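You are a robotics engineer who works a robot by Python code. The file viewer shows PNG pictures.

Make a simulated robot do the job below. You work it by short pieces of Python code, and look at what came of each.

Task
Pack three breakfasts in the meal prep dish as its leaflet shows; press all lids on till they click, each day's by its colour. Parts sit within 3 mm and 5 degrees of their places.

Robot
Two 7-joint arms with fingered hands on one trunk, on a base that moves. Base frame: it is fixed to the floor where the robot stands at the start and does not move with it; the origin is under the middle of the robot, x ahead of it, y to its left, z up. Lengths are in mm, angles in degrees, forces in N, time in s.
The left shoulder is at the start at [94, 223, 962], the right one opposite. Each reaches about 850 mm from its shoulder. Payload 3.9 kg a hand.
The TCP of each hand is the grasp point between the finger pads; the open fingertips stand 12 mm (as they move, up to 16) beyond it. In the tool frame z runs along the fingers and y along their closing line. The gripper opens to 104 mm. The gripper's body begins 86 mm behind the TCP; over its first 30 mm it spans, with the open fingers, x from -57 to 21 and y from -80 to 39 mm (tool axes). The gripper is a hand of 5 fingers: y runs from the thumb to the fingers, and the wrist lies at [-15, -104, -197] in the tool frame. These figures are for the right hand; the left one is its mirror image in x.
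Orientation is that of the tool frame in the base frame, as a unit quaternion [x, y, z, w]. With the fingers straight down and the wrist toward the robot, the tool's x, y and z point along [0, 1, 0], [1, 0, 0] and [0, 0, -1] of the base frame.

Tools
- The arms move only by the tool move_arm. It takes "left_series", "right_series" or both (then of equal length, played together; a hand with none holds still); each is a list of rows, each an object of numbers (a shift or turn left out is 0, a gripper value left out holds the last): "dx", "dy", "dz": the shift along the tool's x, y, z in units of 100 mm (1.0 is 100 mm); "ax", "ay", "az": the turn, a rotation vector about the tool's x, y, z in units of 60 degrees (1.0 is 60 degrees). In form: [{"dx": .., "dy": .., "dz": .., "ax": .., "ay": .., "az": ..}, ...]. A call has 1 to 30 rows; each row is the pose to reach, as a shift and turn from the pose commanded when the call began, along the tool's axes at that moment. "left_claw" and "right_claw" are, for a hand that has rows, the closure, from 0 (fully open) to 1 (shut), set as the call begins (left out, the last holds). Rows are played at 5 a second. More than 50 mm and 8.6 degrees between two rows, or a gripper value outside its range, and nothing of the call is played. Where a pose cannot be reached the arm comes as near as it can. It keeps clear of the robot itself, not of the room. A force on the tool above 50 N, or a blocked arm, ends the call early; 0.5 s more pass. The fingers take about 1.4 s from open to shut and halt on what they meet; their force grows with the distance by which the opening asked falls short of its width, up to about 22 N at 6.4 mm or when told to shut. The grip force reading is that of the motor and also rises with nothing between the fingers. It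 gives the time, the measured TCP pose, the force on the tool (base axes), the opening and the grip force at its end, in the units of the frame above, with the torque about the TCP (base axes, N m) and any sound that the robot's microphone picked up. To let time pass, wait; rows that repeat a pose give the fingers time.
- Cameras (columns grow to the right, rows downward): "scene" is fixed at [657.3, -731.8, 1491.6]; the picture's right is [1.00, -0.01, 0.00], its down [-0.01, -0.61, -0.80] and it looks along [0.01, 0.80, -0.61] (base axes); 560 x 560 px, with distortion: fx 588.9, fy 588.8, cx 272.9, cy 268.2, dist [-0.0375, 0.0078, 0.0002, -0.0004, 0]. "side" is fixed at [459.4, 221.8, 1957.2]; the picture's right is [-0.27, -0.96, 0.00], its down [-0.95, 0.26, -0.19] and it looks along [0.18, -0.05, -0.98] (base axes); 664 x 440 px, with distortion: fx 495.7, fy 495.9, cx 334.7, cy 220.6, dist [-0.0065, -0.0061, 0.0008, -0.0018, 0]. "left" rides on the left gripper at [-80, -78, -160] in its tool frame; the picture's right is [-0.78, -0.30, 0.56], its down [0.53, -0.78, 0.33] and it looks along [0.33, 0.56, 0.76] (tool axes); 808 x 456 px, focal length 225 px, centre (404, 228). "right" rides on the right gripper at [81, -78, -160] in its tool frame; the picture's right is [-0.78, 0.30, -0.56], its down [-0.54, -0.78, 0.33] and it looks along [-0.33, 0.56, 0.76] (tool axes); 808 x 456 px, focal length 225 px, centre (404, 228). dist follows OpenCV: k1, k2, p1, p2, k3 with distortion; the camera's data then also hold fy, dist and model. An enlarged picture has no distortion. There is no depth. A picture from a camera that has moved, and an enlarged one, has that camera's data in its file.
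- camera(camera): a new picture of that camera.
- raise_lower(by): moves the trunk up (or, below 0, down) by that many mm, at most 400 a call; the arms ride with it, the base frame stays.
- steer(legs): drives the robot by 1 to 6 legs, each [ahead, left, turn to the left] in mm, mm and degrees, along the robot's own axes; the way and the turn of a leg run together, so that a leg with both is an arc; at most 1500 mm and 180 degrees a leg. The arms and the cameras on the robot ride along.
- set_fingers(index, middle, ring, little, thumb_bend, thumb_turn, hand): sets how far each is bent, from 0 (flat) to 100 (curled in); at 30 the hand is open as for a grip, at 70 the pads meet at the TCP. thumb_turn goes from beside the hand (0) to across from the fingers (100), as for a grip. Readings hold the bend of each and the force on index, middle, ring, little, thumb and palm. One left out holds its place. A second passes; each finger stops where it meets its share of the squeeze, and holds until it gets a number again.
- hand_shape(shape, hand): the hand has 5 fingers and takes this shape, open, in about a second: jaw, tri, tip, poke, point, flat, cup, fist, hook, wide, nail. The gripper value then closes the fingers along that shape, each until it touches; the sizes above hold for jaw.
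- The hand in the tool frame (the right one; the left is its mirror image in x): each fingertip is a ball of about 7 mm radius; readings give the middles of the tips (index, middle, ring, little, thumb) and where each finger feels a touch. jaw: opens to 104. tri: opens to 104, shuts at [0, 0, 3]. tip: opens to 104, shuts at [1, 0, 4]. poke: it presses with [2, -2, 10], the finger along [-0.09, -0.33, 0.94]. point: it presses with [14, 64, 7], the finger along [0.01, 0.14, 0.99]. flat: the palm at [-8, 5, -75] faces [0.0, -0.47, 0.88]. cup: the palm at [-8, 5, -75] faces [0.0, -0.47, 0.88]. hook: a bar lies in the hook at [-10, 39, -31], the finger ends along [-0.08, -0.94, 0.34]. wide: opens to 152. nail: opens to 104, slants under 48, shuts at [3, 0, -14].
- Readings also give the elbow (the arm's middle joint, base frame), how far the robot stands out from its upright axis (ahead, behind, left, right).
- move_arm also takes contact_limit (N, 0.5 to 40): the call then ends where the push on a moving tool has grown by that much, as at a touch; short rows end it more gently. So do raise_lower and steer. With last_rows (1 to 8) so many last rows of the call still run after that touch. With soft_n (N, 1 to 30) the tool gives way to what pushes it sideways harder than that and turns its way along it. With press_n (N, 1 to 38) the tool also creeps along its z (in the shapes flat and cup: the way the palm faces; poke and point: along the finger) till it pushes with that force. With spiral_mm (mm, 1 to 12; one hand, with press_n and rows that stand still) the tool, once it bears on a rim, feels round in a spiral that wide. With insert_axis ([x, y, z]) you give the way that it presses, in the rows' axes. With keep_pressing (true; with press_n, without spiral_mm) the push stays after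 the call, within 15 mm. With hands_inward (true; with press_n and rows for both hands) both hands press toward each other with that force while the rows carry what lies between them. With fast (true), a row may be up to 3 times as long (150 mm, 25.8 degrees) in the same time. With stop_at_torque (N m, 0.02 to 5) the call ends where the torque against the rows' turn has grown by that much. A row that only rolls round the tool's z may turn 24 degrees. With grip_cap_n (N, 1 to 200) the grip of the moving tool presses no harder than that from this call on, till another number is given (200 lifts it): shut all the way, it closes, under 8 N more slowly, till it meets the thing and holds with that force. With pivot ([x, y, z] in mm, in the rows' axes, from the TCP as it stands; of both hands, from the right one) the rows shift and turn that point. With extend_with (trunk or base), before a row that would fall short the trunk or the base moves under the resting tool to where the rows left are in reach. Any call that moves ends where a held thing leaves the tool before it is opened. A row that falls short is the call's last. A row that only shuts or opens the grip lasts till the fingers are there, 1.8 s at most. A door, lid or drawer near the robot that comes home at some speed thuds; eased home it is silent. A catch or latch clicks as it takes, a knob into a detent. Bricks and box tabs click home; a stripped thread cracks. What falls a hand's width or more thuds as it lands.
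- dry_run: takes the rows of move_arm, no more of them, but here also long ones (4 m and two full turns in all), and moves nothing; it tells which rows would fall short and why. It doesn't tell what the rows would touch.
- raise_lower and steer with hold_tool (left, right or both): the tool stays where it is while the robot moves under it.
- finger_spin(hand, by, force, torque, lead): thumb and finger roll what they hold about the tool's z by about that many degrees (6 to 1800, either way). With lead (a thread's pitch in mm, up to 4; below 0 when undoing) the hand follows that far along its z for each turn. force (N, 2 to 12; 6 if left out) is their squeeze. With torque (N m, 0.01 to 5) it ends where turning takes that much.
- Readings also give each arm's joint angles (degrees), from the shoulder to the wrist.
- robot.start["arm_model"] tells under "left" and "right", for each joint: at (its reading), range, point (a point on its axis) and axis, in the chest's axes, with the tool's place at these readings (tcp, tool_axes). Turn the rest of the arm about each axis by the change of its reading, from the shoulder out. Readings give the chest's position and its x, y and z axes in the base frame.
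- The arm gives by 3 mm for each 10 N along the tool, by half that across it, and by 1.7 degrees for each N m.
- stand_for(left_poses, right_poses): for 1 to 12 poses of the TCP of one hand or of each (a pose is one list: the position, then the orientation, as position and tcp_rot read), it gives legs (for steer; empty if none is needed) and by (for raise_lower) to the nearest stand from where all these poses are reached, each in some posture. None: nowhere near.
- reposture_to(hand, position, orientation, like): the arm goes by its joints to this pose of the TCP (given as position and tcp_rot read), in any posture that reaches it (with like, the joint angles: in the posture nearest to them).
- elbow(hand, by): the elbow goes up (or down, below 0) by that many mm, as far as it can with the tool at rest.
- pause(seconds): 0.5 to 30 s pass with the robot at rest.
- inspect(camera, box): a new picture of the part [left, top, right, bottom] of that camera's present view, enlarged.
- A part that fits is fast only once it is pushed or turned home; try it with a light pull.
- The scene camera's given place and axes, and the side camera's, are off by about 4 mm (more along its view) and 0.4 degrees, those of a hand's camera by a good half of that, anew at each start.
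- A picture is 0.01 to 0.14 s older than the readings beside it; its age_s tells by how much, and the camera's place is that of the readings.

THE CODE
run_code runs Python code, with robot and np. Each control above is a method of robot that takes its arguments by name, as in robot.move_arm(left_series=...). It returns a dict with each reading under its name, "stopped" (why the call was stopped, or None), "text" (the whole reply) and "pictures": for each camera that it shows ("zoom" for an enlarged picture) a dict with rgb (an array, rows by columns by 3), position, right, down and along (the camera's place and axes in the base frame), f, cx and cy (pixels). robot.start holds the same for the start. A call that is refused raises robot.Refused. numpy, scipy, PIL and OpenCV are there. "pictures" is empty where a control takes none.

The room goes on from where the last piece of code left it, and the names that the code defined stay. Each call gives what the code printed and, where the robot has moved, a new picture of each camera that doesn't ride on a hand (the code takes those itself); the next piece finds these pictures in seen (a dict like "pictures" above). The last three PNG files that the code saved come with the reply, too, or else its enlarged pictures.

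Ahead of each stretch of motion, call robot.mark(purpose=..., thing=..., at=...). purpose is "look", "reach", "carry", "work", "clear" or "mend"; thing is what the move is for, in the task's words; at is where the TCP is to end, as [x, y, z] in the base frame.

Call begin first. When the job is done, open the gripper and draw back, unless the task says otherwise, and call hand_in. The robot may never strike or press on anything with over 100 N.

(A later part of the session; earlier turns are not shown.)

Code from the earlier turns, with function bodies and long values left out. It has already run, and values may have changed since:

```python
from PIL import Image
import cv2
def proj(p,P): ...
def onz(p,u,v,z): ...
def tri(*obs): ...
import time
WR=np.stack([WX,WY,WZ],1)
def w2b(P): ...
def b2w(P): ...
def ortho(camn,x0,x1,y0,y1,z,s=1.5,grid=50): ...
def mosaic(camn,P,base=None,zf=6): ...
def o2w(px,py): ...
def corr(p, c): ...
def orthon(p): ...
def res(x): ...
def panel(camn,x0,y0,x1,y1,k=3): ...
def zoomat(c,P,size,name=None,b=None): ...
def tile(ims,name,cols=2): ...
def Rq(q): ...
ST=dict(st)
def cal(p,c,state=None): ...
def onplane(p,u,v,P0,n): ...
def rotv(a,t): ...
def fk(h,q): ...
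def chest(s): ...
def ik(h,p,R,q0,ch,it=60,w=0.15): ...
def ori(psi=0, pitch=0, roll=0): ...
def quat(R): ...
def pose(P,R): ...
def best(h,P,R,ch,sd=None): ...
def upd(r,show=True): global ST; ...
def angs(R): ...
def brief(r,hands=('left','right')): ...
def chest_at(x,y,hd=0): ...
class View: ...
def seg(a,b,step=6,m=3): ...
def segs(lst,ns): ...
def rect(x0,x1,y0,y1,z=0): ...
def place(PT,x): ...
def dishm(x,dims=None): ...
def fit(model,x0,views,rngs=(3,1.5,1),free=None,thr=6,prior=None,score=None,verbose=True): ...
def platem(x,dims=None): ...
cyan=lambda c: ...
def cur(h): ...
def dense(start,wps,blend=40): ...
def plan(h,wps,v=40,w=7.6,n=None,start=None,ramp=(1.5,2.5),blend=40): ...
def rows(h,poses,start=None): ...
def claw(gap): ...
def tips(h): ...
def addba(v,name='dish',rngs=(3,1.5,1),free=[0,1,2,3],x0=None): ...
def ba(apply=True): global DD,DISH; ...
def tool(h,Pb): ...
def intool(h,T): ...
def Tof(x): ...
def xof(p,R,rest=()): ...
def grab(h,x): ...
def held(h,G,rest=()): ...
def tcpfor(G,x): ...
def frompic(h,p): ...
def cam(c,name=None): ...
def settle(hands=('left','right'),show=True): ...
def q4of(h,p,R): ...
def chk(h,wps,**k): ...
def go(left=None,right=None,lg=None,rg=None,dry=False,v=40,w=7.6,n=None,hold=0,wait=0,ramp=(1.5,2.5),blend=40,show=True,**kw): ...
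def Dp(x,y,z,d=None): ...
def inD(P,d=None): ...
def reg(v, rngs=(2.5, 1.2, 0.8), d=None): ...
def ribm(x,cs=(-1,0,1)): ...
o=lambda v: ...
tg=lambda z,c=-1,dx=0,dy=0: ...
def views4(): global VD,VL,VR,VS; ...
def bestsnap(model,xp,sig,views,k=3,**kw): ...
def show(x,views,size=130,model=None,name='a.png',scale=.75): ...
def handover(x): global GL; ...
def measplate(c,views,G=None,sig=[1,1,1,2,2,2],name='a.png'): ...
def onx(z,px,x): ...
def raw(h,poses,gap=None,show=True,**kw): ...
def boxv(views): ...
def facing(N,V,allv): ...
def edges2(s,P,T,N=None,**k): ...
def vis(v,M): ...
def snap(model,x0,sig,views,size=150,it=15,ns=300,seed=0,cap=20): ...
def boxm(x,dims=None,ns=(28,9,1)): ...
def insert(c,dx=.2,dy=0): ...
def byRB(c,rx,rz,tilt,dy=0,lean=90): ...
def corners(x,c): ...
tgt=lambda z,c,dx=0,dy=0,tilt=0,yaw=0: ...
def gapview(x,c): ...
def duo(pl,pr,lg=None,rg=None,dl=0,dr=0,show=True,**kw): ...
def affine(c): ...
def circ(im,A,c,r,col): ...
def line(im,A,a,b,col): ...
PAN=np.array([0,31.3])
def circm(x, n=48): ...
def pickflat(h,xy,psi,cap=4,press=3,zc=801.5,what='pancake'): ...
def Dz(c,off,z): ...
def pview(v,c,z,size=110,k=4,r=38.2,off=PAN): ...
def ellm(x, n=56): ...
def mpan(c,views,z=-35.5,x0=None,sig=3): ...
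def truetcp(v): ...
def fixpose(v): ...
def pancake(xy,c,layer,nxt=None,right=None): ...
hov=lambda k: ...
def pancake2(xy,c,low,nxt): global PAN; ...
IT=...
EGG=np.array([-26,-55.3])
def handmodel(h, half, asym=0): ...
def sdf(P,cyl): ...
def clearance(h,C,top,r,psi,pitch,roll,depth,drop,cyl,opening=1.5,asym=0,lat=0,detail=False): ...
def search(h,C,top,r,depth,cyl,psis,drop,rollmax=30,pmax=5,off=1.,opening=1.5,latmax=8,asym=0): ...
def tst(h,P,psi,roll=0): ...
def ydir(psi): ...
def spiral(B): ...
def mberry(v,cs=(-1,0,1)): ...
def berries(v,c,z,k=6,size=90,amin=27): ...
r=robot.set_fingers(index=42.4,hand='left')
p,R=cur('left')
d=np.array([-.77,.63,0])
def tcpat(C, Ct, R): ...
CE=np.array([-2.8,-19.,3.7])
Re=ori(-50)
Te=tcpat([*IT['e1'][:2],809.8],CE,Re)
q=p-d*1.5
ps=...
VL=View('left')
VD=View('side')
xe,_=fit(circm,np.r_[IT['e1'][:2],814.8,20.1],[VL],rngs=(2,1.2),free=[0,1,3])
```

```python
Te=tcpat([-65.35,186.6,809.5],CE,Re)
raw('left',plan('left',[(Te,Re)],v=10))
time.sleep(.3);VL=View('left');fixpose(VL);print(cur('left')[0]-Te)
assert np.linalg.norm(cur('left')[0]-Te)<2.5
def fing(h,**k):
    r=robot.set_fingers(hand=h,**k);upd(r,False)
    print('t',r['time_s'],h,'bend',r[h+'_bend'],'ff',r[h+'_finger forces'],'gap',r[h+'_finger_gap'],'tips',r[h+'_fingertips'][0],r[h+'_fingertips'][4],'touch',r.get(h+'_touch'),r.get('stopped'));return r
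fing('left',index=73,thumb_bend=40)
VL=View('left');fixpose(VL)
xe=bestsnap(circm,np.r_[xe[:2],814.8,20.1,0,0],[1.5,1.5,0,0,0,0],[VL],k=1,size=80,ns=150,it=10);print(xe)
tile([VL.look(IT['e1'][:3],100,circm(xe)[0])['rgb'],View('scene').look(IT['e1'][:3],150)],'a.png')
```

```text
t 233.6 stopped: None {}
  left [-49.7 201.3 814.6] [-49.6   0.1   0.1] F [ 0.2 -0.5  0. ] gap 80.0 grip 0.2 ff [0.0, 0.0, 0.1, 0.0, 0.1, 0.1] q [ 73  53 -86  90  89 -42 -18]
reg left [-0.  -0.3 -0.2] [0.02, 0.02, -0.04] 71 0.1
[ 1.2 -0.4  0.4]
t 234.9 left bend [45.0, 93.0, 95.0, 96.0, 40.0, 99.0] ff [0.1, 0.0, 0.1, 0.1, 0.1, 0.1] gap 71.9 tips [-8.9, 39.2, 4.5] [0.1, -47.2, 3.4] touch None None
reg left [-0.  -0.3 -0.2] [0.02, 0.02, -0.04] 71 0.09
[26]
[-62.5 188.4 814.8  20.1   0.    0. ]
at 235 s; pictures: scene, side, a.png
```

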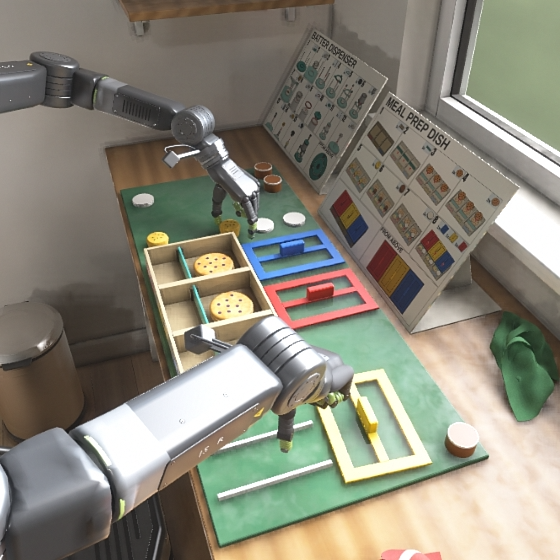

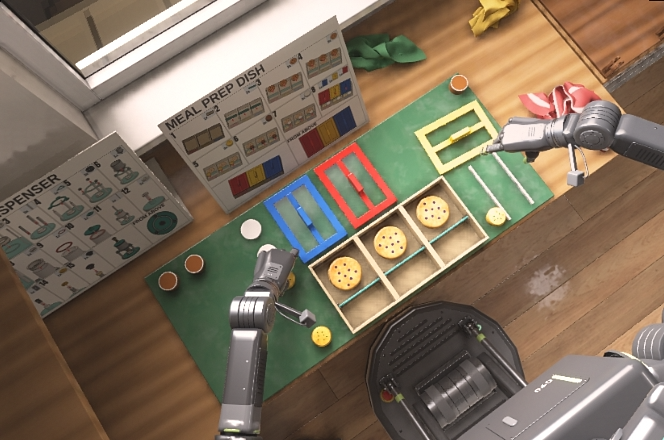

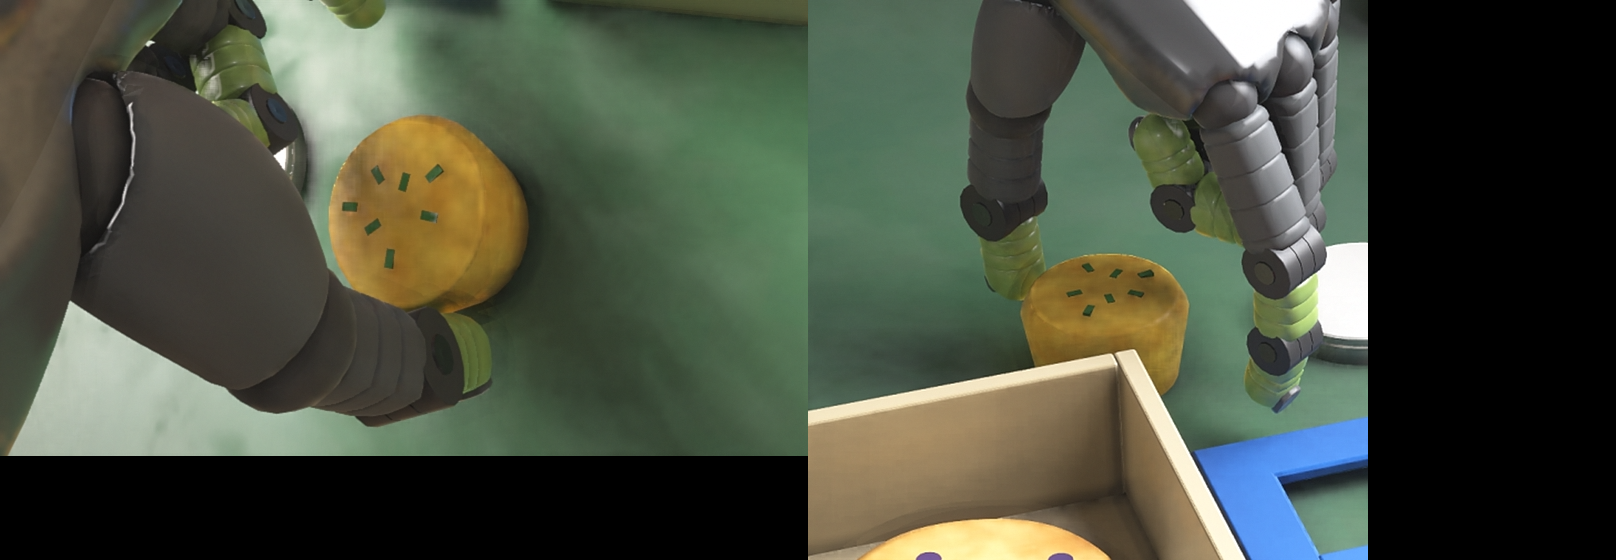

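```python
r=robot.camera(camera='left');print(r['text'][:900])
print({k:v for k,v in r.items() if k.startswith('left') and ('fing' in k or 'bend' in k or 'touch' in k)})
Image.fromarray(View('scene').look(IT['e1'][:3],150)['rgb']).save('a.png')
```

```text
taken
{}
at 235 s; pictures: a.png
```

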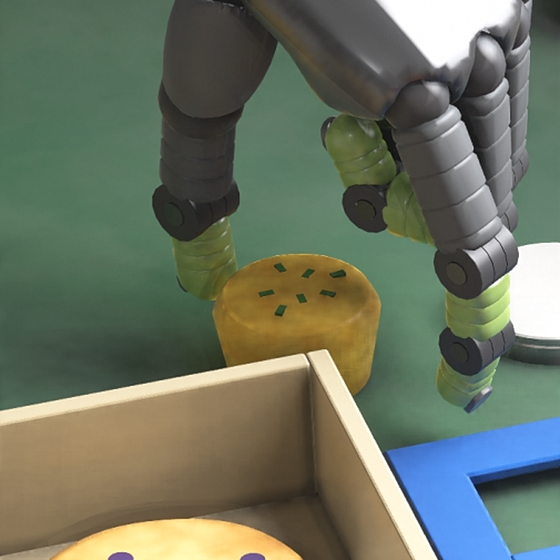

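```python
r=fing('left',index=70);print(r['text'][:700])
VL=View('left');fixpose(VL)
tile([VL.look(IT['e1'][:3],100)['rgb'],View('scene').look(IT['e1'][:3],150)],'a.png')
```

```text
t 236.2 left bend [48.0, 93.0, 95.0, 96.0, 40.0, 100.0] ff [0.1, 0.0, 0.0, 0.0, 0.1, 0.0] gap 67.7 tips [-8.8, 35.0, 4.4] [0.1, -47.2, 3.4] touch None None
time_s: 236.2
left_position: [589.0, 305.3, 814.7]
left_tcp_rot: [0.871, 0.492, 0.001, 0.0]
left_ft_force: [-0.3, -0.3, -0.6]
left_mean force: [0.09, -0.13, -0.04]
left_moment: [0.06, 0.02, -0.02]
left_finger_gap: 67.7
left_gripper_force: 0.0
left_shape: fingers
left_bend: [48.0, 93.0, 95.0, 96.0, 40.0, 100.0]
left_finger forces: [0.1, 0.0, 0.0, 0.0, 0.1, 0.0]
left_fingertips: [[-8.8, 35.0, 4.4], [8.8, -3.0, -47.8], [24.3, -7.1, -55.3], [36.3, -7.3, -61.6], [0.1, -47.2, 3.4]]
left_joint angles: [72.7, 53.1, -85.5, 89.8, 88.7, -42.2, -18.4]
left_elbow: [220.8, 447.9, 1081.1]
right_position: [696.5, -240.0, 884.1]
right_tcp_rot: [0.23, 0.973, 0.001, 0.001]
right_ft_force: [-0.6, 0.6, 0.6]
righ
reg left [-0.  -0.3 -0.2] [0.02, 0.02, -0.04] 71 0.1
at 236 s; pictures: scene, side, a.png
```

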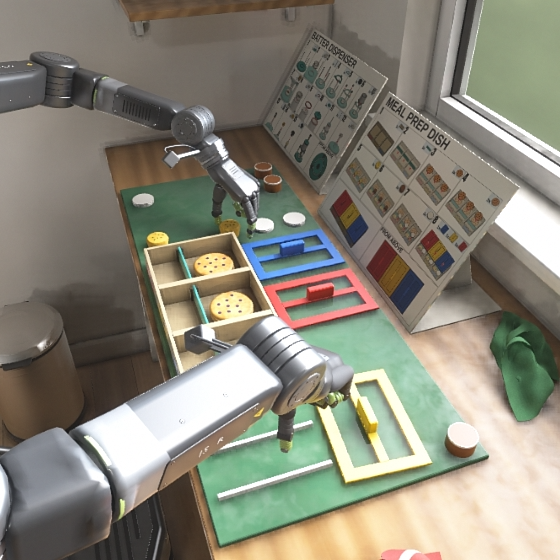

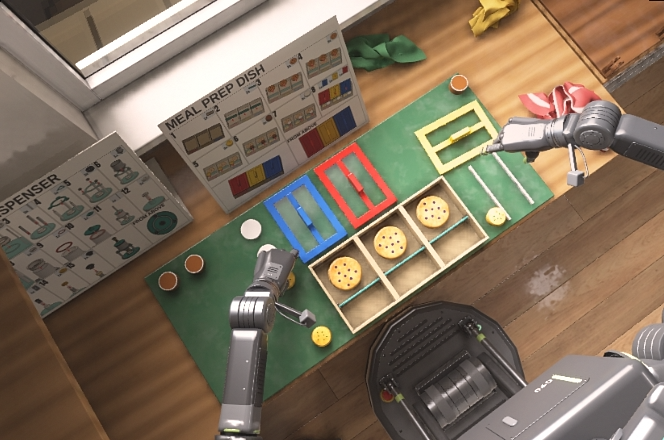

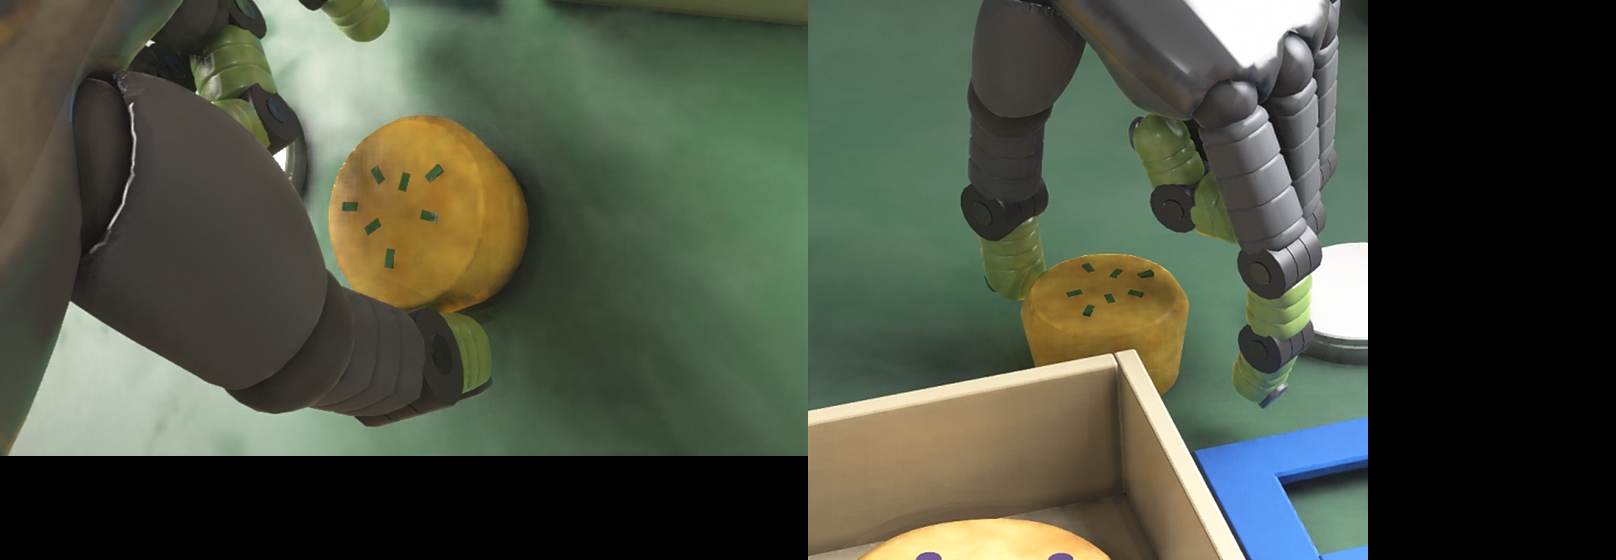

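```python
r=robot.move_arm(left_series=[dict(dx=0,dy=0,dz=0)],grip_cap_n=200);upd(r,False);print(r['left_shape'],r['left_bend'])
r=fing('left',index=67)
VL=View('left');fixpose(VL)
tile([VL.look(IT['e1'][:3],100)['rgb'],View('scene').look(IT['e1'][:3],150)],'a.png')
```

```text
fingers [55.0, 93.0, 95.0, 96.0, 40.0, 100.0]
t 237.8 left bend [66.0, 93.0, 95.0, 96.0, 42.0, 99.0] ff [0.3, 0.0, 0.0, 0.0, 0.1, 0.0] gap 44.3 tips [-6.1, 12.3, 3.9] [0.1, -47.2, 3.4] touch None None
reg left [ 0.  -0.3 -0.2] [0.02, 0.02, -0.03] 71 0.1
at 238 s; pictures: scene, side, a.png
```

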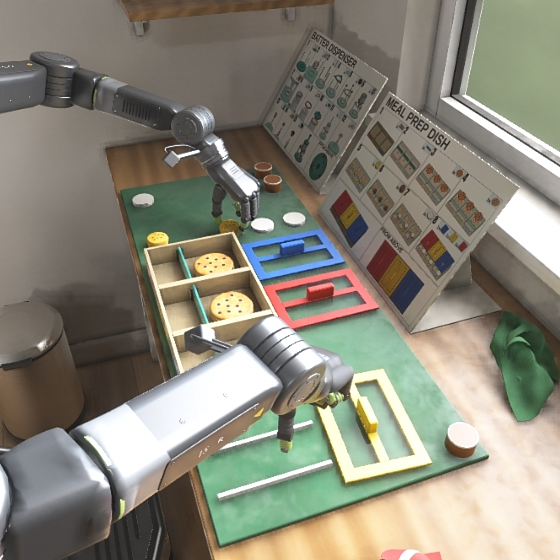

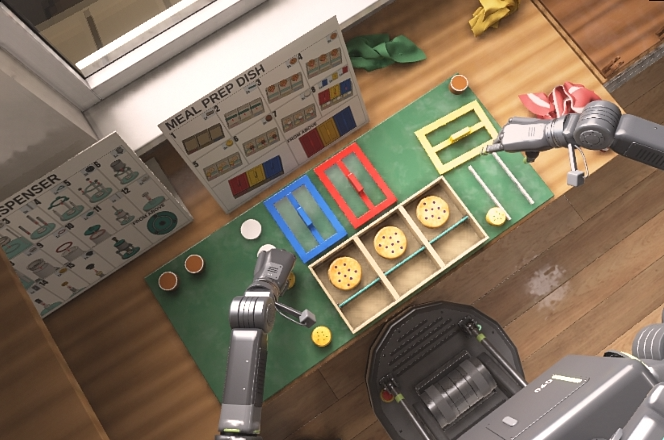

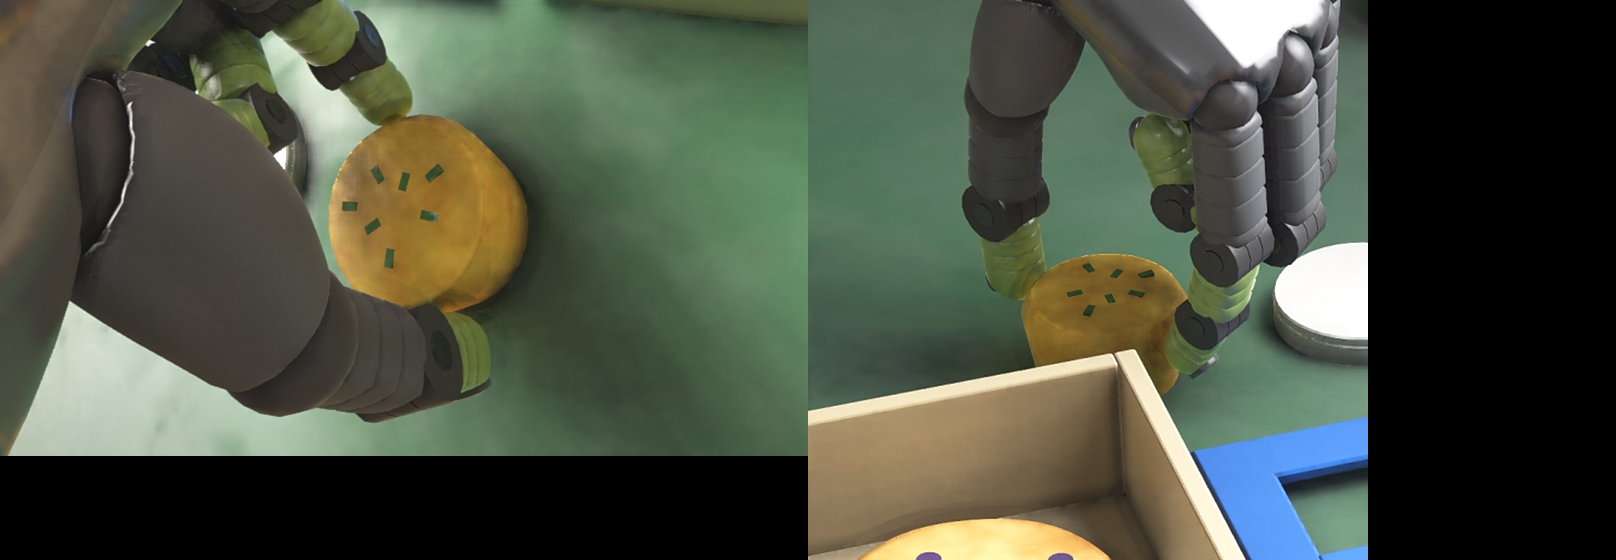

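```python
r=fing('left',index=68.8)
VL=View('left');fixpose(VL);print(r['left_gripper_force'],r['left_mean force'])
tile([VL.look(IT['e1'][:3],100)['rgb'],View('scene').look(IT['e1'][:3],110)],'a.png')
```

```text
t 239.1 left bend [67.0, 93.0, 95.0, 96.0, 36.0, 100.0] ff [1.6, 0.0, 0.1, 0.0, 1.7, 0.1] gap 41.6 tips [-6.2, 11.4, 4.7] [1.9, -44.8, 4.3] touch [[-4.3, 5.2, 4.0], None, None, None, [1.1, -37.9, 3.9]] None
reg left [-0.  -0.3 -0.3] [0.03, 0.02, -0.04] 71 0.09
1.8 [0.24, -0.03, 0.32]
at 239 s; pictures: scene, side, a.png
```

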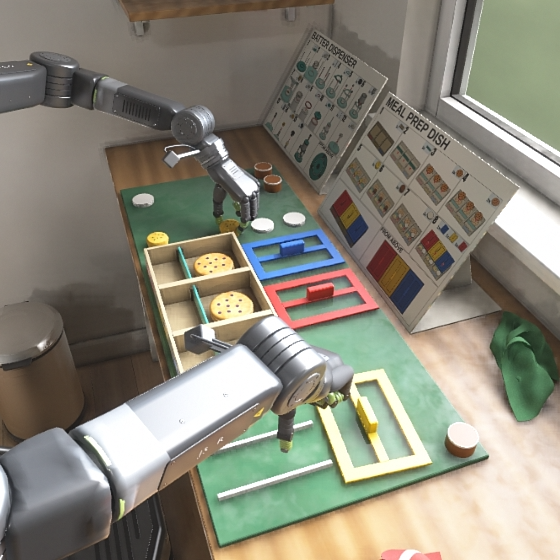

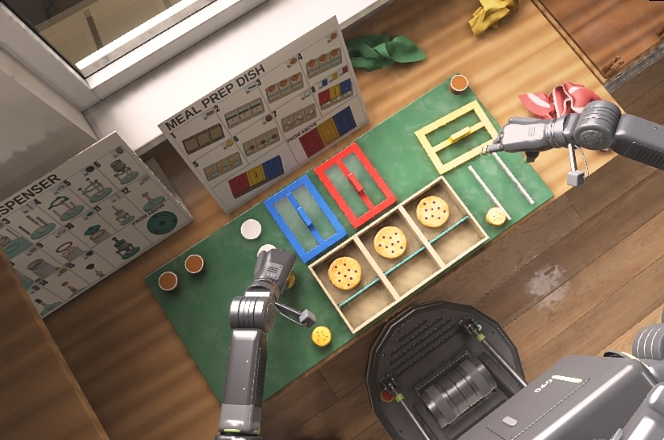

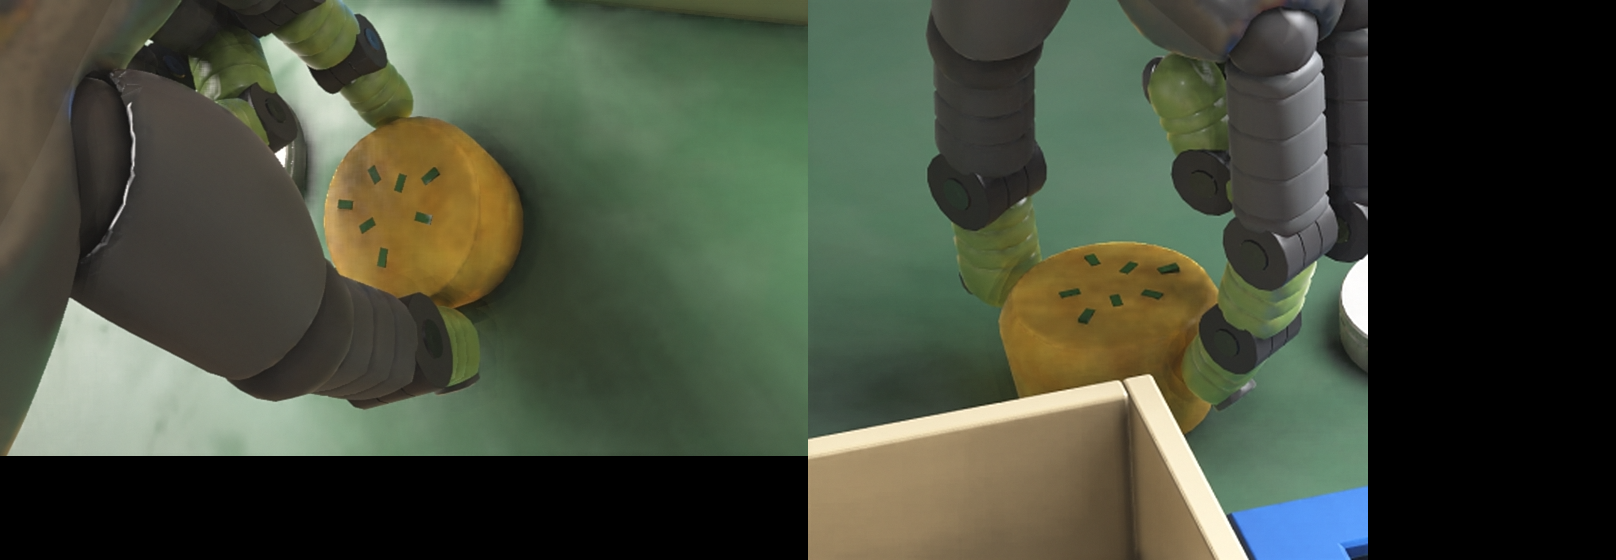

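```python
def hm2(h,bi,bt):
    s=1 if h=='right' else -1;bi=np.array(bi,float)*[s,1,1];bt=np.array(bt,float)*[s,1,1]
    yi=bi[1];yt=bt[1]
    ai=np.radians(np.interp(yi,[7,28.5,50,58],[52,42,12,0]));at=np.radians(np.interp(-yt,[8,27.5,44,52,58],[38,24,8,0,-8]))
    kx=(11-bi[0])/80
    dip=bi+15.7*np.array([kx*.7,np.sin(ai),-np.cos(ai)]);pip=dip+[kx*25,np.interp(yi,[7,28.5,58],[12,3.2,-6]),-25.5];mcp=np.array([11,28,-76.])
    ip=bt+19.5*np.array([-.05,-np.sin(at),-np.cos(at)]);tm=ip+32*np.array([0,-np.sin(at*.8),-np.cos(at*.8)])
    S=[]
    def cap(a,b,r0,r1,n=6):
        for t in np.linspace(0,1,n): S.append(np.r_[np.array(a)*(1-t)+np.array(b)*t,r0+(r1-r0)*t])
    cap(bi,dip,7,8.2);cap(dip,pip,8.2,8.7);cap(pip,mcp,8.7,9.5);cap(bt,ip,8,9.5);cap(ip,tm,9.5,11.5);cap(tm,[0,-45,-90],12,16)
    S.append(np.r_[bi+[0,7.5*np.cos(ai)-3*np.sin(ai),7.5*np.sin(ai)+3*np.cos(ai)],1.5]);S.append(np.r_[bt+[0,-8*np.cos(at)+4*np.sin(at),8*np.sin(at)+4*np.cos(at)],1.5])
    cap([-9,4,-33],[-7,29,-31],8.2,8.7,4);cap([-25,0,-40],[-26,25,-36],8.2,8.7,4);cap([-40,-6,-50],[-44,17,-40],8.2,8.7,4)
    S=np.array(S);S[:,0]*=s;return S
def clr2(S,Ct,C,psi,pitch=0,roll=0,cyl=(),detail=False):
    # Ct: tool point that is to lie at C (compartment frame)
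    R=WR.T@ori(psi,pitch,roll);P=np.array(C,float)+(S[:,:3]-Ct)@R.T;d=sdf(P,cyl)-S[:,3:]
    if detail: return round(float(d.min()),1),[(int(i),int(j),round(float(d[i,j]),1)) for i,j in zip(*np.unravel_index(np.argsort(d,axis=None)[:5],d.shape))]
    return d.min()
F=ST['left_fingertips'];S=hm2('left',F[0],F[4]);Ct=np.array([-1.6,-16.0,4.5])
for ps_ in(-42,-46,-50,-54,-58):
    print(ps_,clr2(S,Ct,[-25,-55.3,-19.5],ps_,detail=True))
p,R=cur('left');Pw=b2w(w2b(p)+S[:,:3]@R.T)
VS=View('scene')
def drawS(v,S,h,P,size):
    p,R=cur(h);z=v.look(P,size);im=z['rgb'].copy();B=w2b(p)+S[:,:3]@R.T
    for u,b,r in zip(proj(z,B),B,S[:,3]): cv2.circle(im,(int(u[0]),int(u[1])),int(r*z['f']/((b-z['position'])@z['along'])),(255,0,255),1)
    return im
tile([drawS(VL,S,'left',IT['e1'][:3],100),drawS(VS,S,'left',IT['e1'][:3]+[0,0,15],120)],'a.png')
```

```text
-42 (-4.1, [(7, 3, -4.1), (5, 3, -3.7), (6, 3, -3.7), (4, 3, -1.7), (24, 6, -1.4)])
-46 (-2.8, [(23, 0, -2.8), (23, 6, -2.8), (24, 6, -2.8), (24, 0, -2.8), (7, 3, -2.2)])
-50 (-4.0, [(24, 6, -4.0), (23, 0, -4.0), (24, 0, -4.0), (23, 6, -4.0), (22, 0, -3.2)])
-54 (-5.1, [(24, 6, -5.1), (23, 6, -5.1), (24, 0, -5.1), (23, 0, -5.1), (22, 6, -4.3)])
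-58 (-6.1, [(23, 0, -6.1), (24, 6, -6.1), (24, 0, -6.1), (23, 6, -6.1), (22, 6, -5.2)])
at 239 s; pictures: a.png
```

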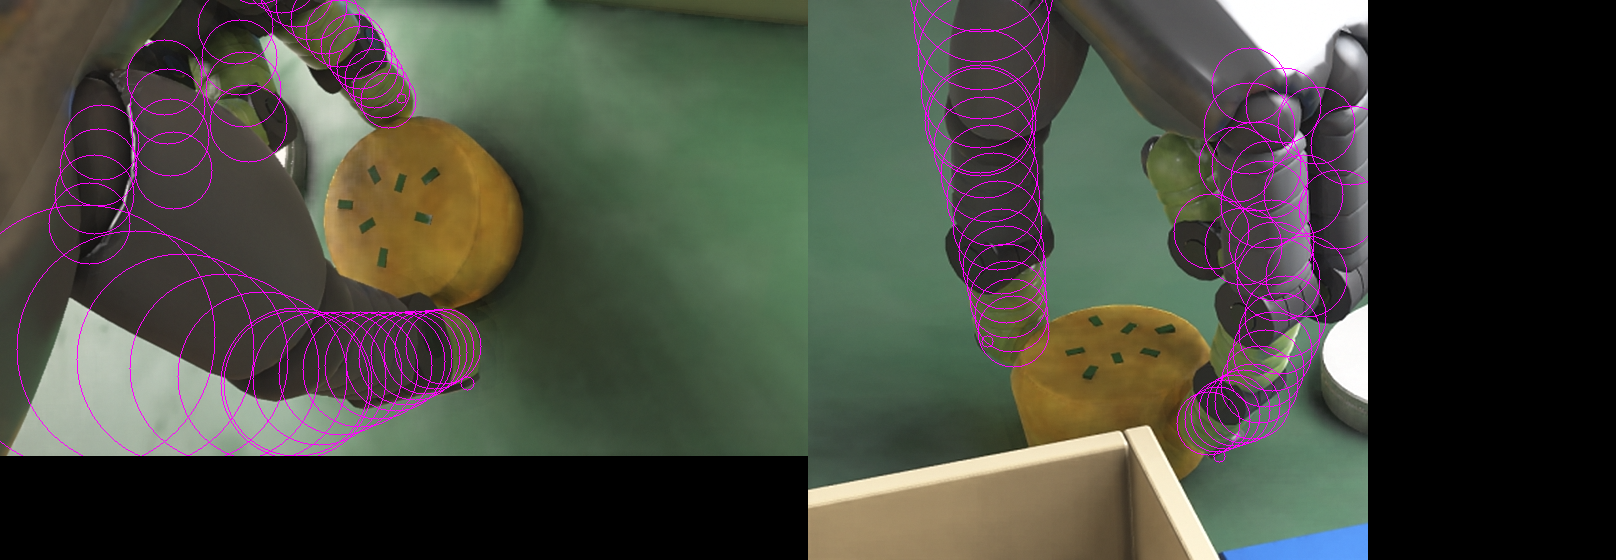

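```python
p,R=cur('left')
za=VL.look(b2w(w2b(p)+R@[-6,15,-15]),75);zb=VS.look(b2w(w2b(p)+R@[-6,15,-15]),75)
zc=VL.look(b2w(w2b(p)+R@[0,-46,-12]),75);zd=VS.look(b2w(w2b(p)+R@[0,-46,-12]),75)
tile([za,zb,zc,zd],'a.png')
```

```text
at 239 s; pictures: a.png
```

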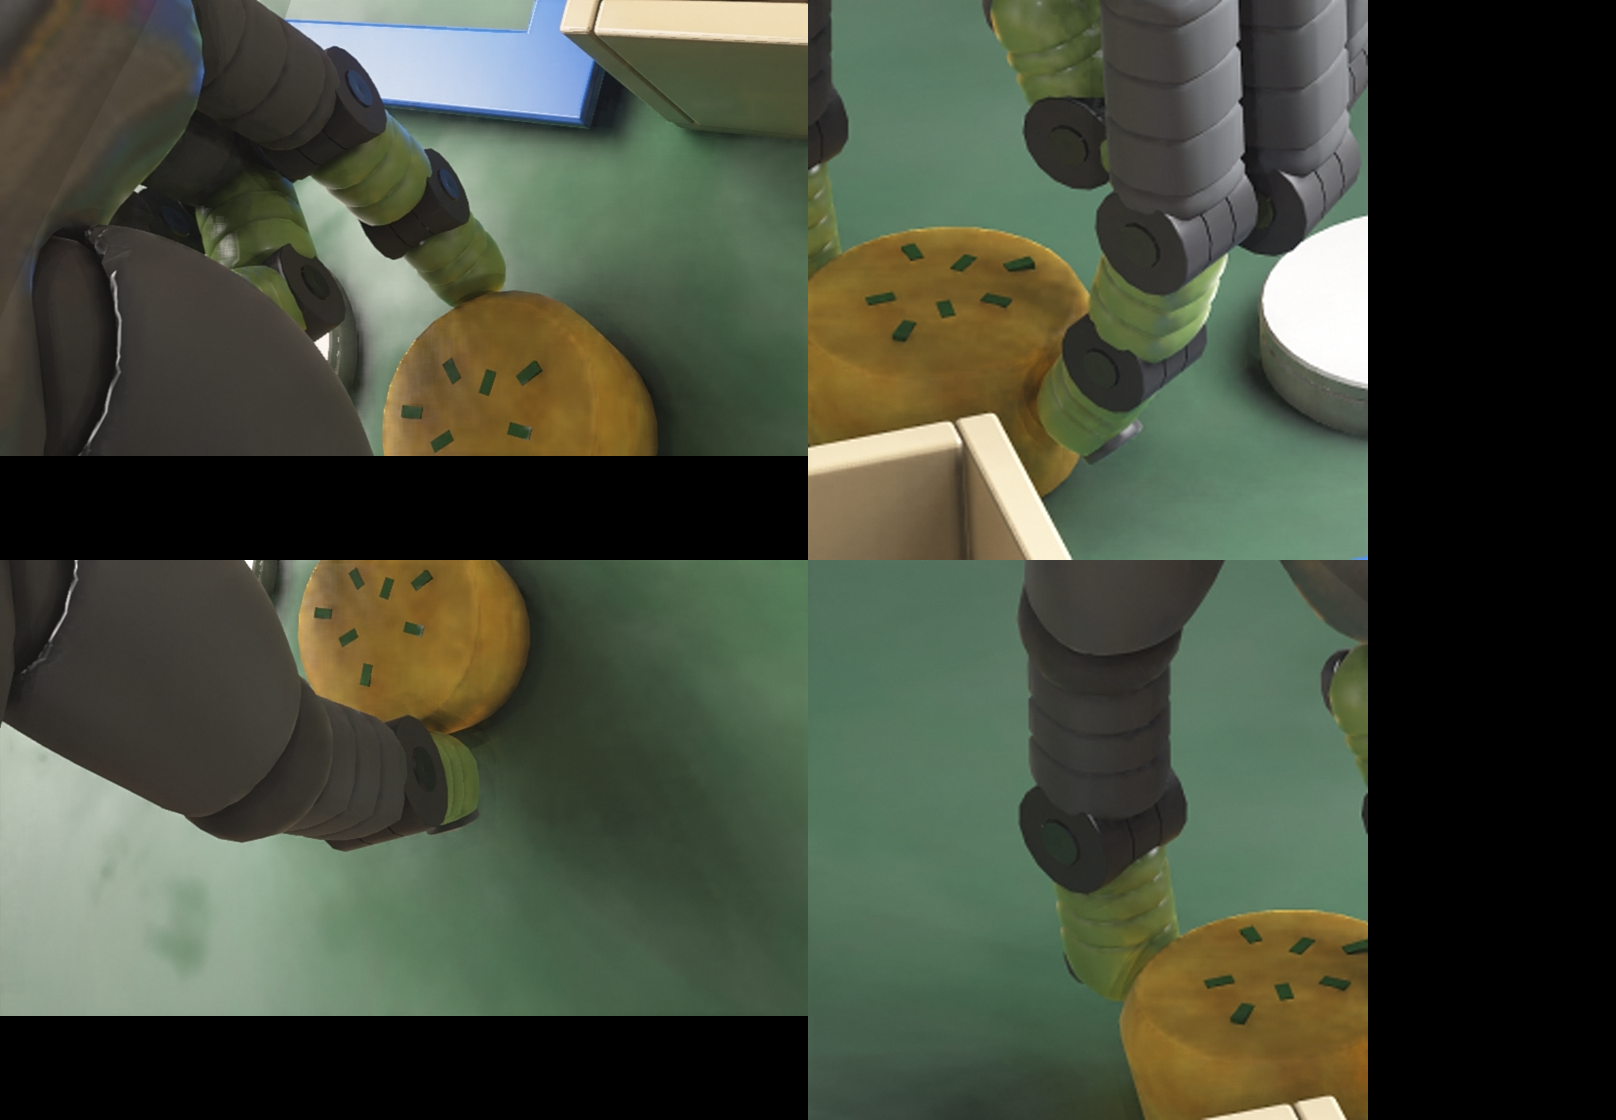

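```python
np.set_printoptions(precision=1,suppress=True)
def tt(*o):
    X,e=tri(*o);return np.round(tool('left',X),1).tolist(),e
print('PIP',tt((za,358,88),(zb,1136-808,247)))
print('DIP',tt((za,449,183),(zb,1097-808,371)))
print('IP',tt((zc,424,768-560),(zd,1057-808,843-560)))
print('mid DIP',tt((za,315,281),(zb,1069-808,147)))
for a,b in(((451,371),(912,252)),((487,382),(963,263)),((529,373),(1019,264)),((519,430),(996,300)),((442,441),(946,308)),((412,412),(880,298))):
    print('chive',tt((za,*a),(zb,b[0]-808,b[1])))
for a,b in(((451,371),(996,300)),((487,382),(946,308)),((529,373),(904,330)),((412,412),(1019,264)),((442,441),(963,263)),((519,430),(880,298))):
    print('chive',tt((za,*a),(zb,b[0]-808,b[1])))
```

```text
PIP ([-16.3, 27.9, -33.5], [0.2, 0.2])
DIP ([-14.5, 19.4, -9.6], [0.2, 0.2])
IP ([-8.3, -47.3, -18.8], [0.2, 0.2])
mid DIP ([2.7, 4.3, -31.3], [0.0, 0.0])
chive ([-7.9, -13.8, -15.7], [1.8, 1.8])
chive ([-4.8, -12.1, -8.8], [3.1, 3.1])
chive ([-4.8, -8.6, -5.3], [9.1, 9.1])
chive ([1.8, -14.6, 4.1], [6.1, 6.1])
chive ([5.1, -16.8, 0.9], [3.0, 3.0])
chive ([-2.9, -17.6, -9.7], [8.3, 8.3])
chive ([-0.1, -7.3, -4.0], [0.0, 0.0])
chive ([-5.5, -12.1, -4.1], [0.1, 0.1])
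chive ([-12.7, -14.2, -3.9], [0.1, 0.1])
chive ([9.5, -9.8, -3.7], [0.1, 0.1])
chive ([5.8, -16.7, -3.7], [0.1, 0.1])
chive ([-7.9, -21.5, -4.0], [0.0, 0.0])
at 239 s; pictures: none, as the robot has not moved
```

```python
def hm3(h,bi,dip,pip,bt,ip,tm,corners=True):
    # given in this hand's tool frame
    s=1 if h=='right' else -1;S=[]
    def cap(a,b,r0,r1,n=5):
        for t in np.linspace(0,1,n): S.append(np.r_[np.array(a)*(1-t)+np.array(b)*t,r0+(r1-r0)*t])
    cap(bi,dip,7,7.5);cap(dip,pip,7.5,8.3);cap(pip,[11*s,28,-76.],8.3,9.5);cap(bt,ip,8,9);cap(ip,tm,9,10.5)
    d=np.array(bi)-dip;d/=np.linalg.norm(d);S.append(np.r_[np.array(bi)+6.8*np.array([0,d[2],-d[1]])+2.5*d,1.5])
    d=np.array(bt)-ip;d/=np.linalg.norm(d);S.append(np.r_[np.array(bt)+7.5*np.array([0,-d[2],d[1]])+3*d,1.5])
    for a,b in(([-9,4,-31.3],[-7,29,-31]),([-25,0,-40],[-26,25,-36]),([-40,-6,-50],[-44,17,-40])): cap(np.array(a)*[s,1,1],np.array(b)*[s,1,1],7.5,8.3,4)
    if corners:
        for c,r,w in((dip,6.5,7.7),(pip,7.3,8.4),(ip,8.2,9.7)):
            for a in np.radians(np.arange(-90,91,22.5)):
                for sx in(-1,1): S.append(np.r_[np.array(c)+[sx*(w-.3),(r-.3)*np.sin(a),(r-.3)*np.cos(a)],.3])
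    return np.array(S)
G=dict(bi=[-6.2,11.4,4.7],dip=[-6.5,19.4,-9.6],pip=[-7.6,27.9,-33.5],bt=[1.9,-44.8,4.3],ip=[1.7,-47.3,-18.8],tm=[1,-46,-50])
S1=hm3('left',**G);S0=hm3('left',**G,corners=False)
tile([drawS(VL,S1,'left',IT['e1'][:3],100),drawS(VS,S1,'left',IT['e1'][:3]+[0,0,15],120)],'a.png')
xe,_=fit(circm,np.r_[-62.5,188.4,815.5,20,0,0],[VL,VS],rngs=(2.5,1.5,1),free=[0,1,2,3]);print(tool('left',w2b(xe[:3])))
Ct=np.array([-1.6,-15.8,4.5])
for drop in(0,3,6):
  for pit in(-6,-3,0):
    b=[max((clr2(S,Ct,[-25,-54.6,-20.7+drop],ps_,pit),ps_) for ps_ in range(-60,-30,2)) for S in(S0,S1)]
    print(drop,pit,np.round(b,1).tolist())
```

```text
[-63.02, 189.39, 815.28, 19.79, 0.0, 0.0] [('left', 41, 0.1), ('scene', 47, 0.23)]
[ -1.  -16.   -1.4]
0 -6 [[-0.1, -48.0], [-1.1, -48.0]]
0 -3 [[-0.3, -46.0], [-1.5, -48.0]]
0 0 [[-0.5, -44.0], [-2.3, -42.0]]
3 -6 [[0.3, -46.0], [-0.5, -50.0]]
3 -3 [[-0.1, -44.0], [-0.8, -48.0]]
3 0 [[0.1, -42.0], [-1.1, -42.0]]
6 -6 [[0.7, -46.0], [-0.4, -48.0]]
6 -3 [[0.8, -44.0], [-0.2, -44.0]]
6 0 [[0.7, -42.0], [0.6, -42.0]]
at 239 s; pictures: a.png
```

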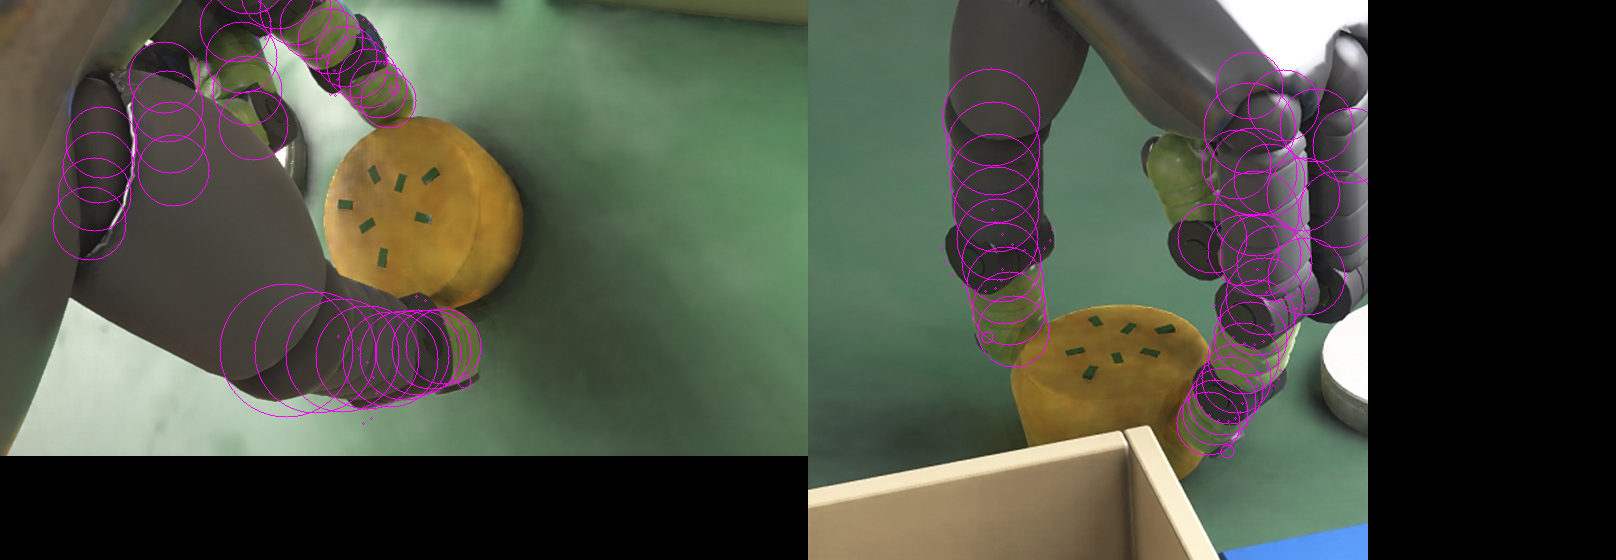

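```python
Rp=ori(-47,-3);off=np.array([-24.8,-54.9]);c=-1
Tf=tcpat(Dz(c,off,-20.7+1.0),Ct,Rp);print(Tf)
p,R=cur('left')
robot.mark(purpose='carry',thing='egg bite into MON',at=list(w2b(Tf)))
w=[(p+[0,0,10],R,3),(p+[5,-8,62],R,25),(Tf+[0,0,56],Rp,14),(Tf+[0,0,29],Rp)]
r=raw('left',plan('left',w,v=36,ramp=(3,3)))
time.sleep(.5);VL=View('left');fixpose(VL);VS=View('scene');print(cur('left')[0]-Tf,ST['left_fingertips'])
xe=bestsnap(circm,np.r_[intool('left',[-1,-16,-1.4]),19.8,0,0],[1,1,.7,0,4,4],[VL,VS],k=1,size=80,ns=200,it=12);print(xe,tool('left',w2b(xe[:3])))
tile([VL.look(xe[:3],120,circm(xe)[0])['shown'],VS.look(xe[:3],120,circm(xe)[0])['shown']],'a.png')
```

```text
[ 45.3  48.4 819.8]
t 241.5 stopped: None {}
  left [ 47.2  47.  849.7] [-47.1  -3.   -0.1] F [-0.3  0.4 -0.2] gap 39.1 grip 1.1 ff [1.5, 0.0, 0.0, 0.0, 1.4, 0.0] q [ 74  56 -89 128  55 -55  31]
  >> ['left_touch: [[-3.8, 2.9, 3.1], -, -, -, [1.4, -38.5, 5.4]]']
reg left [-0.4  0.1  0.3] [0.04, -0.01, -0.02] 159 0.12
[ 0.6 -0.8 29. ] [[-5.3, 9.0, 4.4], [8.8, -3.0, -47.8], [24.3, -7.1, -55.3], [36.3, -7.3, -61.6], [3.2, -44.5, 4.0]]
[32]
[ 35.7  35.2 852.   19.8   2.5  -2.5] [ -2.1 -16.1  -2.4]
at 241 s; pictures: scene, side, a.png
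```

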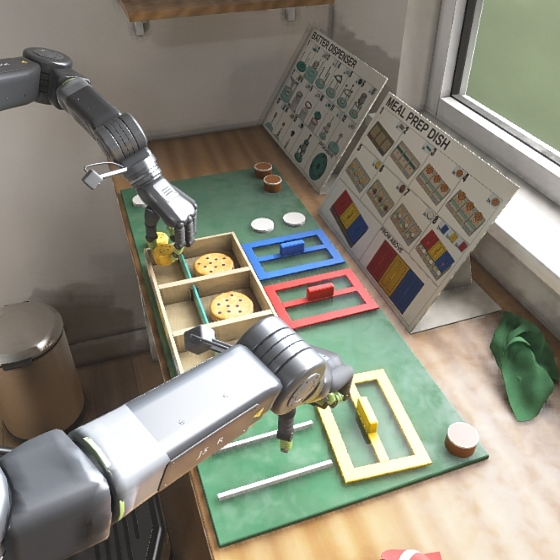

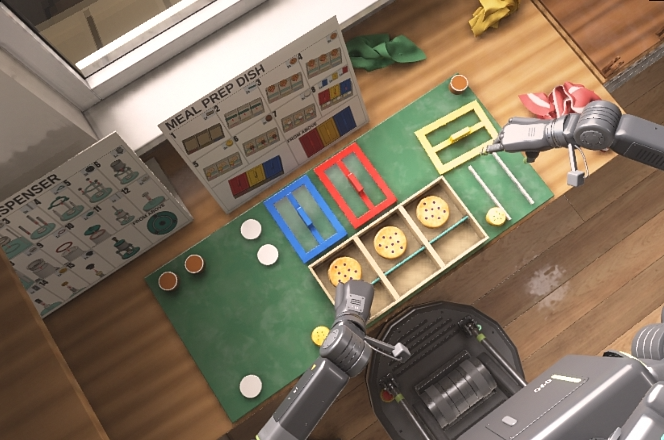

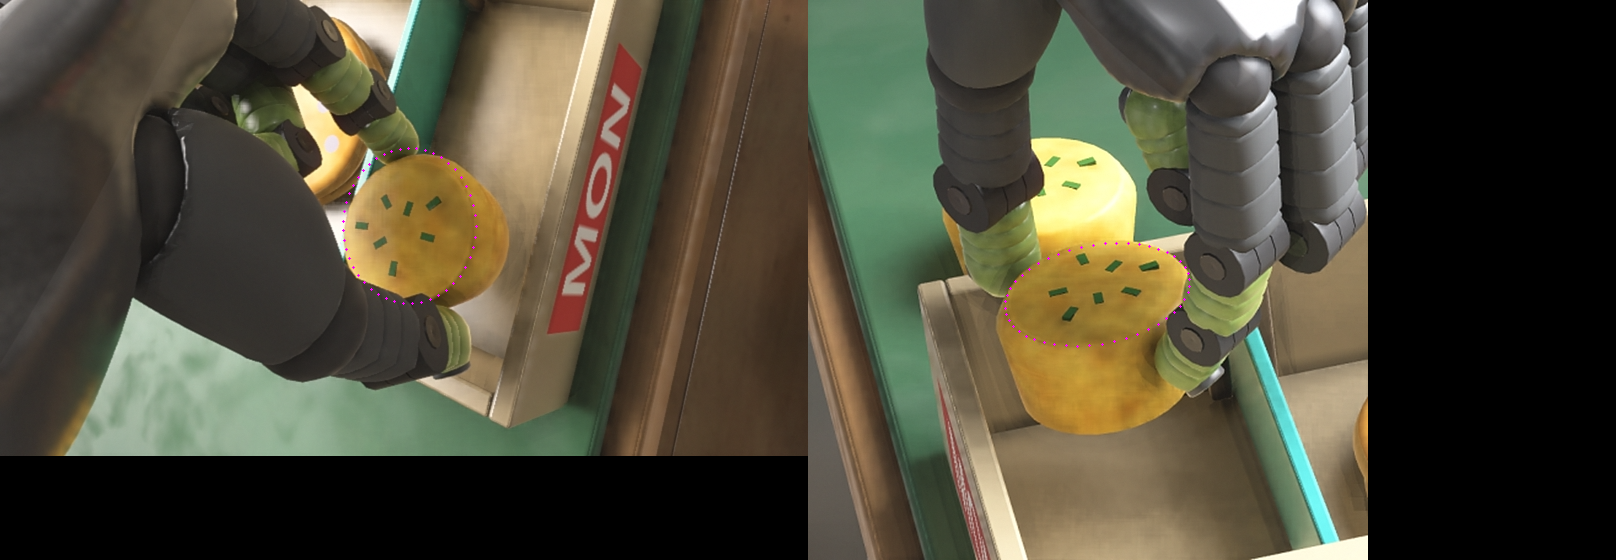

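```python
G=dict(bi=[-5.5,9.3,4.5],dip=[-6,17.8,-9.6],pip=[-7.4,27,-33.5],bt=[3.0,-44.6,4.1],ip=[2.6,-47.2,-18.8],tm=[1.5,-46,-50])
S1=hm3('left',**G);S0=hm3('left',**G,corners=False);Ct=np.array([-1.8,-16.6,4.5])
best=max((min(clr2(S0,Ct,[x,y,-19.5],ps_,-3),clr2(S1,Ct,[x,y,-19.5],ps_,-3)+1),ps_,x,y) for ps_ in(-50,-47,-44,-41) for x in(-25,-24.5) for y in(-55.5,-55,-54.5));print(best)
_,ps_,x,y=best;Rp=ori(ps_,-3);Tf=tcpat(Dz(c,[x,y],-20.7+0.5),Ct,Rp)
r=raw('left',plan('left',[(Tf+[0,0,25],Rp,1),(Tf,Rp)],v=5,ramp=(1,1)),contact_limit=2.5)
time.sleep(.3);VL=View('left');fixpose(VL);VS=View('scene');print(cur('left')[0]-Tf,ST['left_fingertips'])
tile([VL.look(Dz(c,EGG,-15),110),VS.look(Dz(c,EGG,-15),120)],'a.png')
```

```text
(np.float64(-0.22031487825599783), -47, -24.5, -54.5)
t 243.3 stopped: None {}
  left [ 46.5  49.7 819.7] [-47.1  -3.1  -0. ] F [0.1 1.  0.2] gap 39.0 grip 1.1 ff [1.5, 0.0, 0.1, 0.0, 1.4, 0.0] q [ 70  55 -90 126  51 -52  31]
  >> ['left_touch: [[-4.1, 3.2, 3.9], -, -, -, [2.3, -38.4, 6.1]]']
reg left [ 0.   0.1 -0.1] [0.02, 0.03, -0.04] 136 0.11
[-0.   0.2  0.3] [[-5.3, 9.0, 4.4], [8.8, -3.0, -47.8], [24.3, -7.1, -55.3], [36.3, -7.3, -61.6], [3.2, -44.5, 4.0]]
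at 243 s; pictures: scene, side, a.png
```

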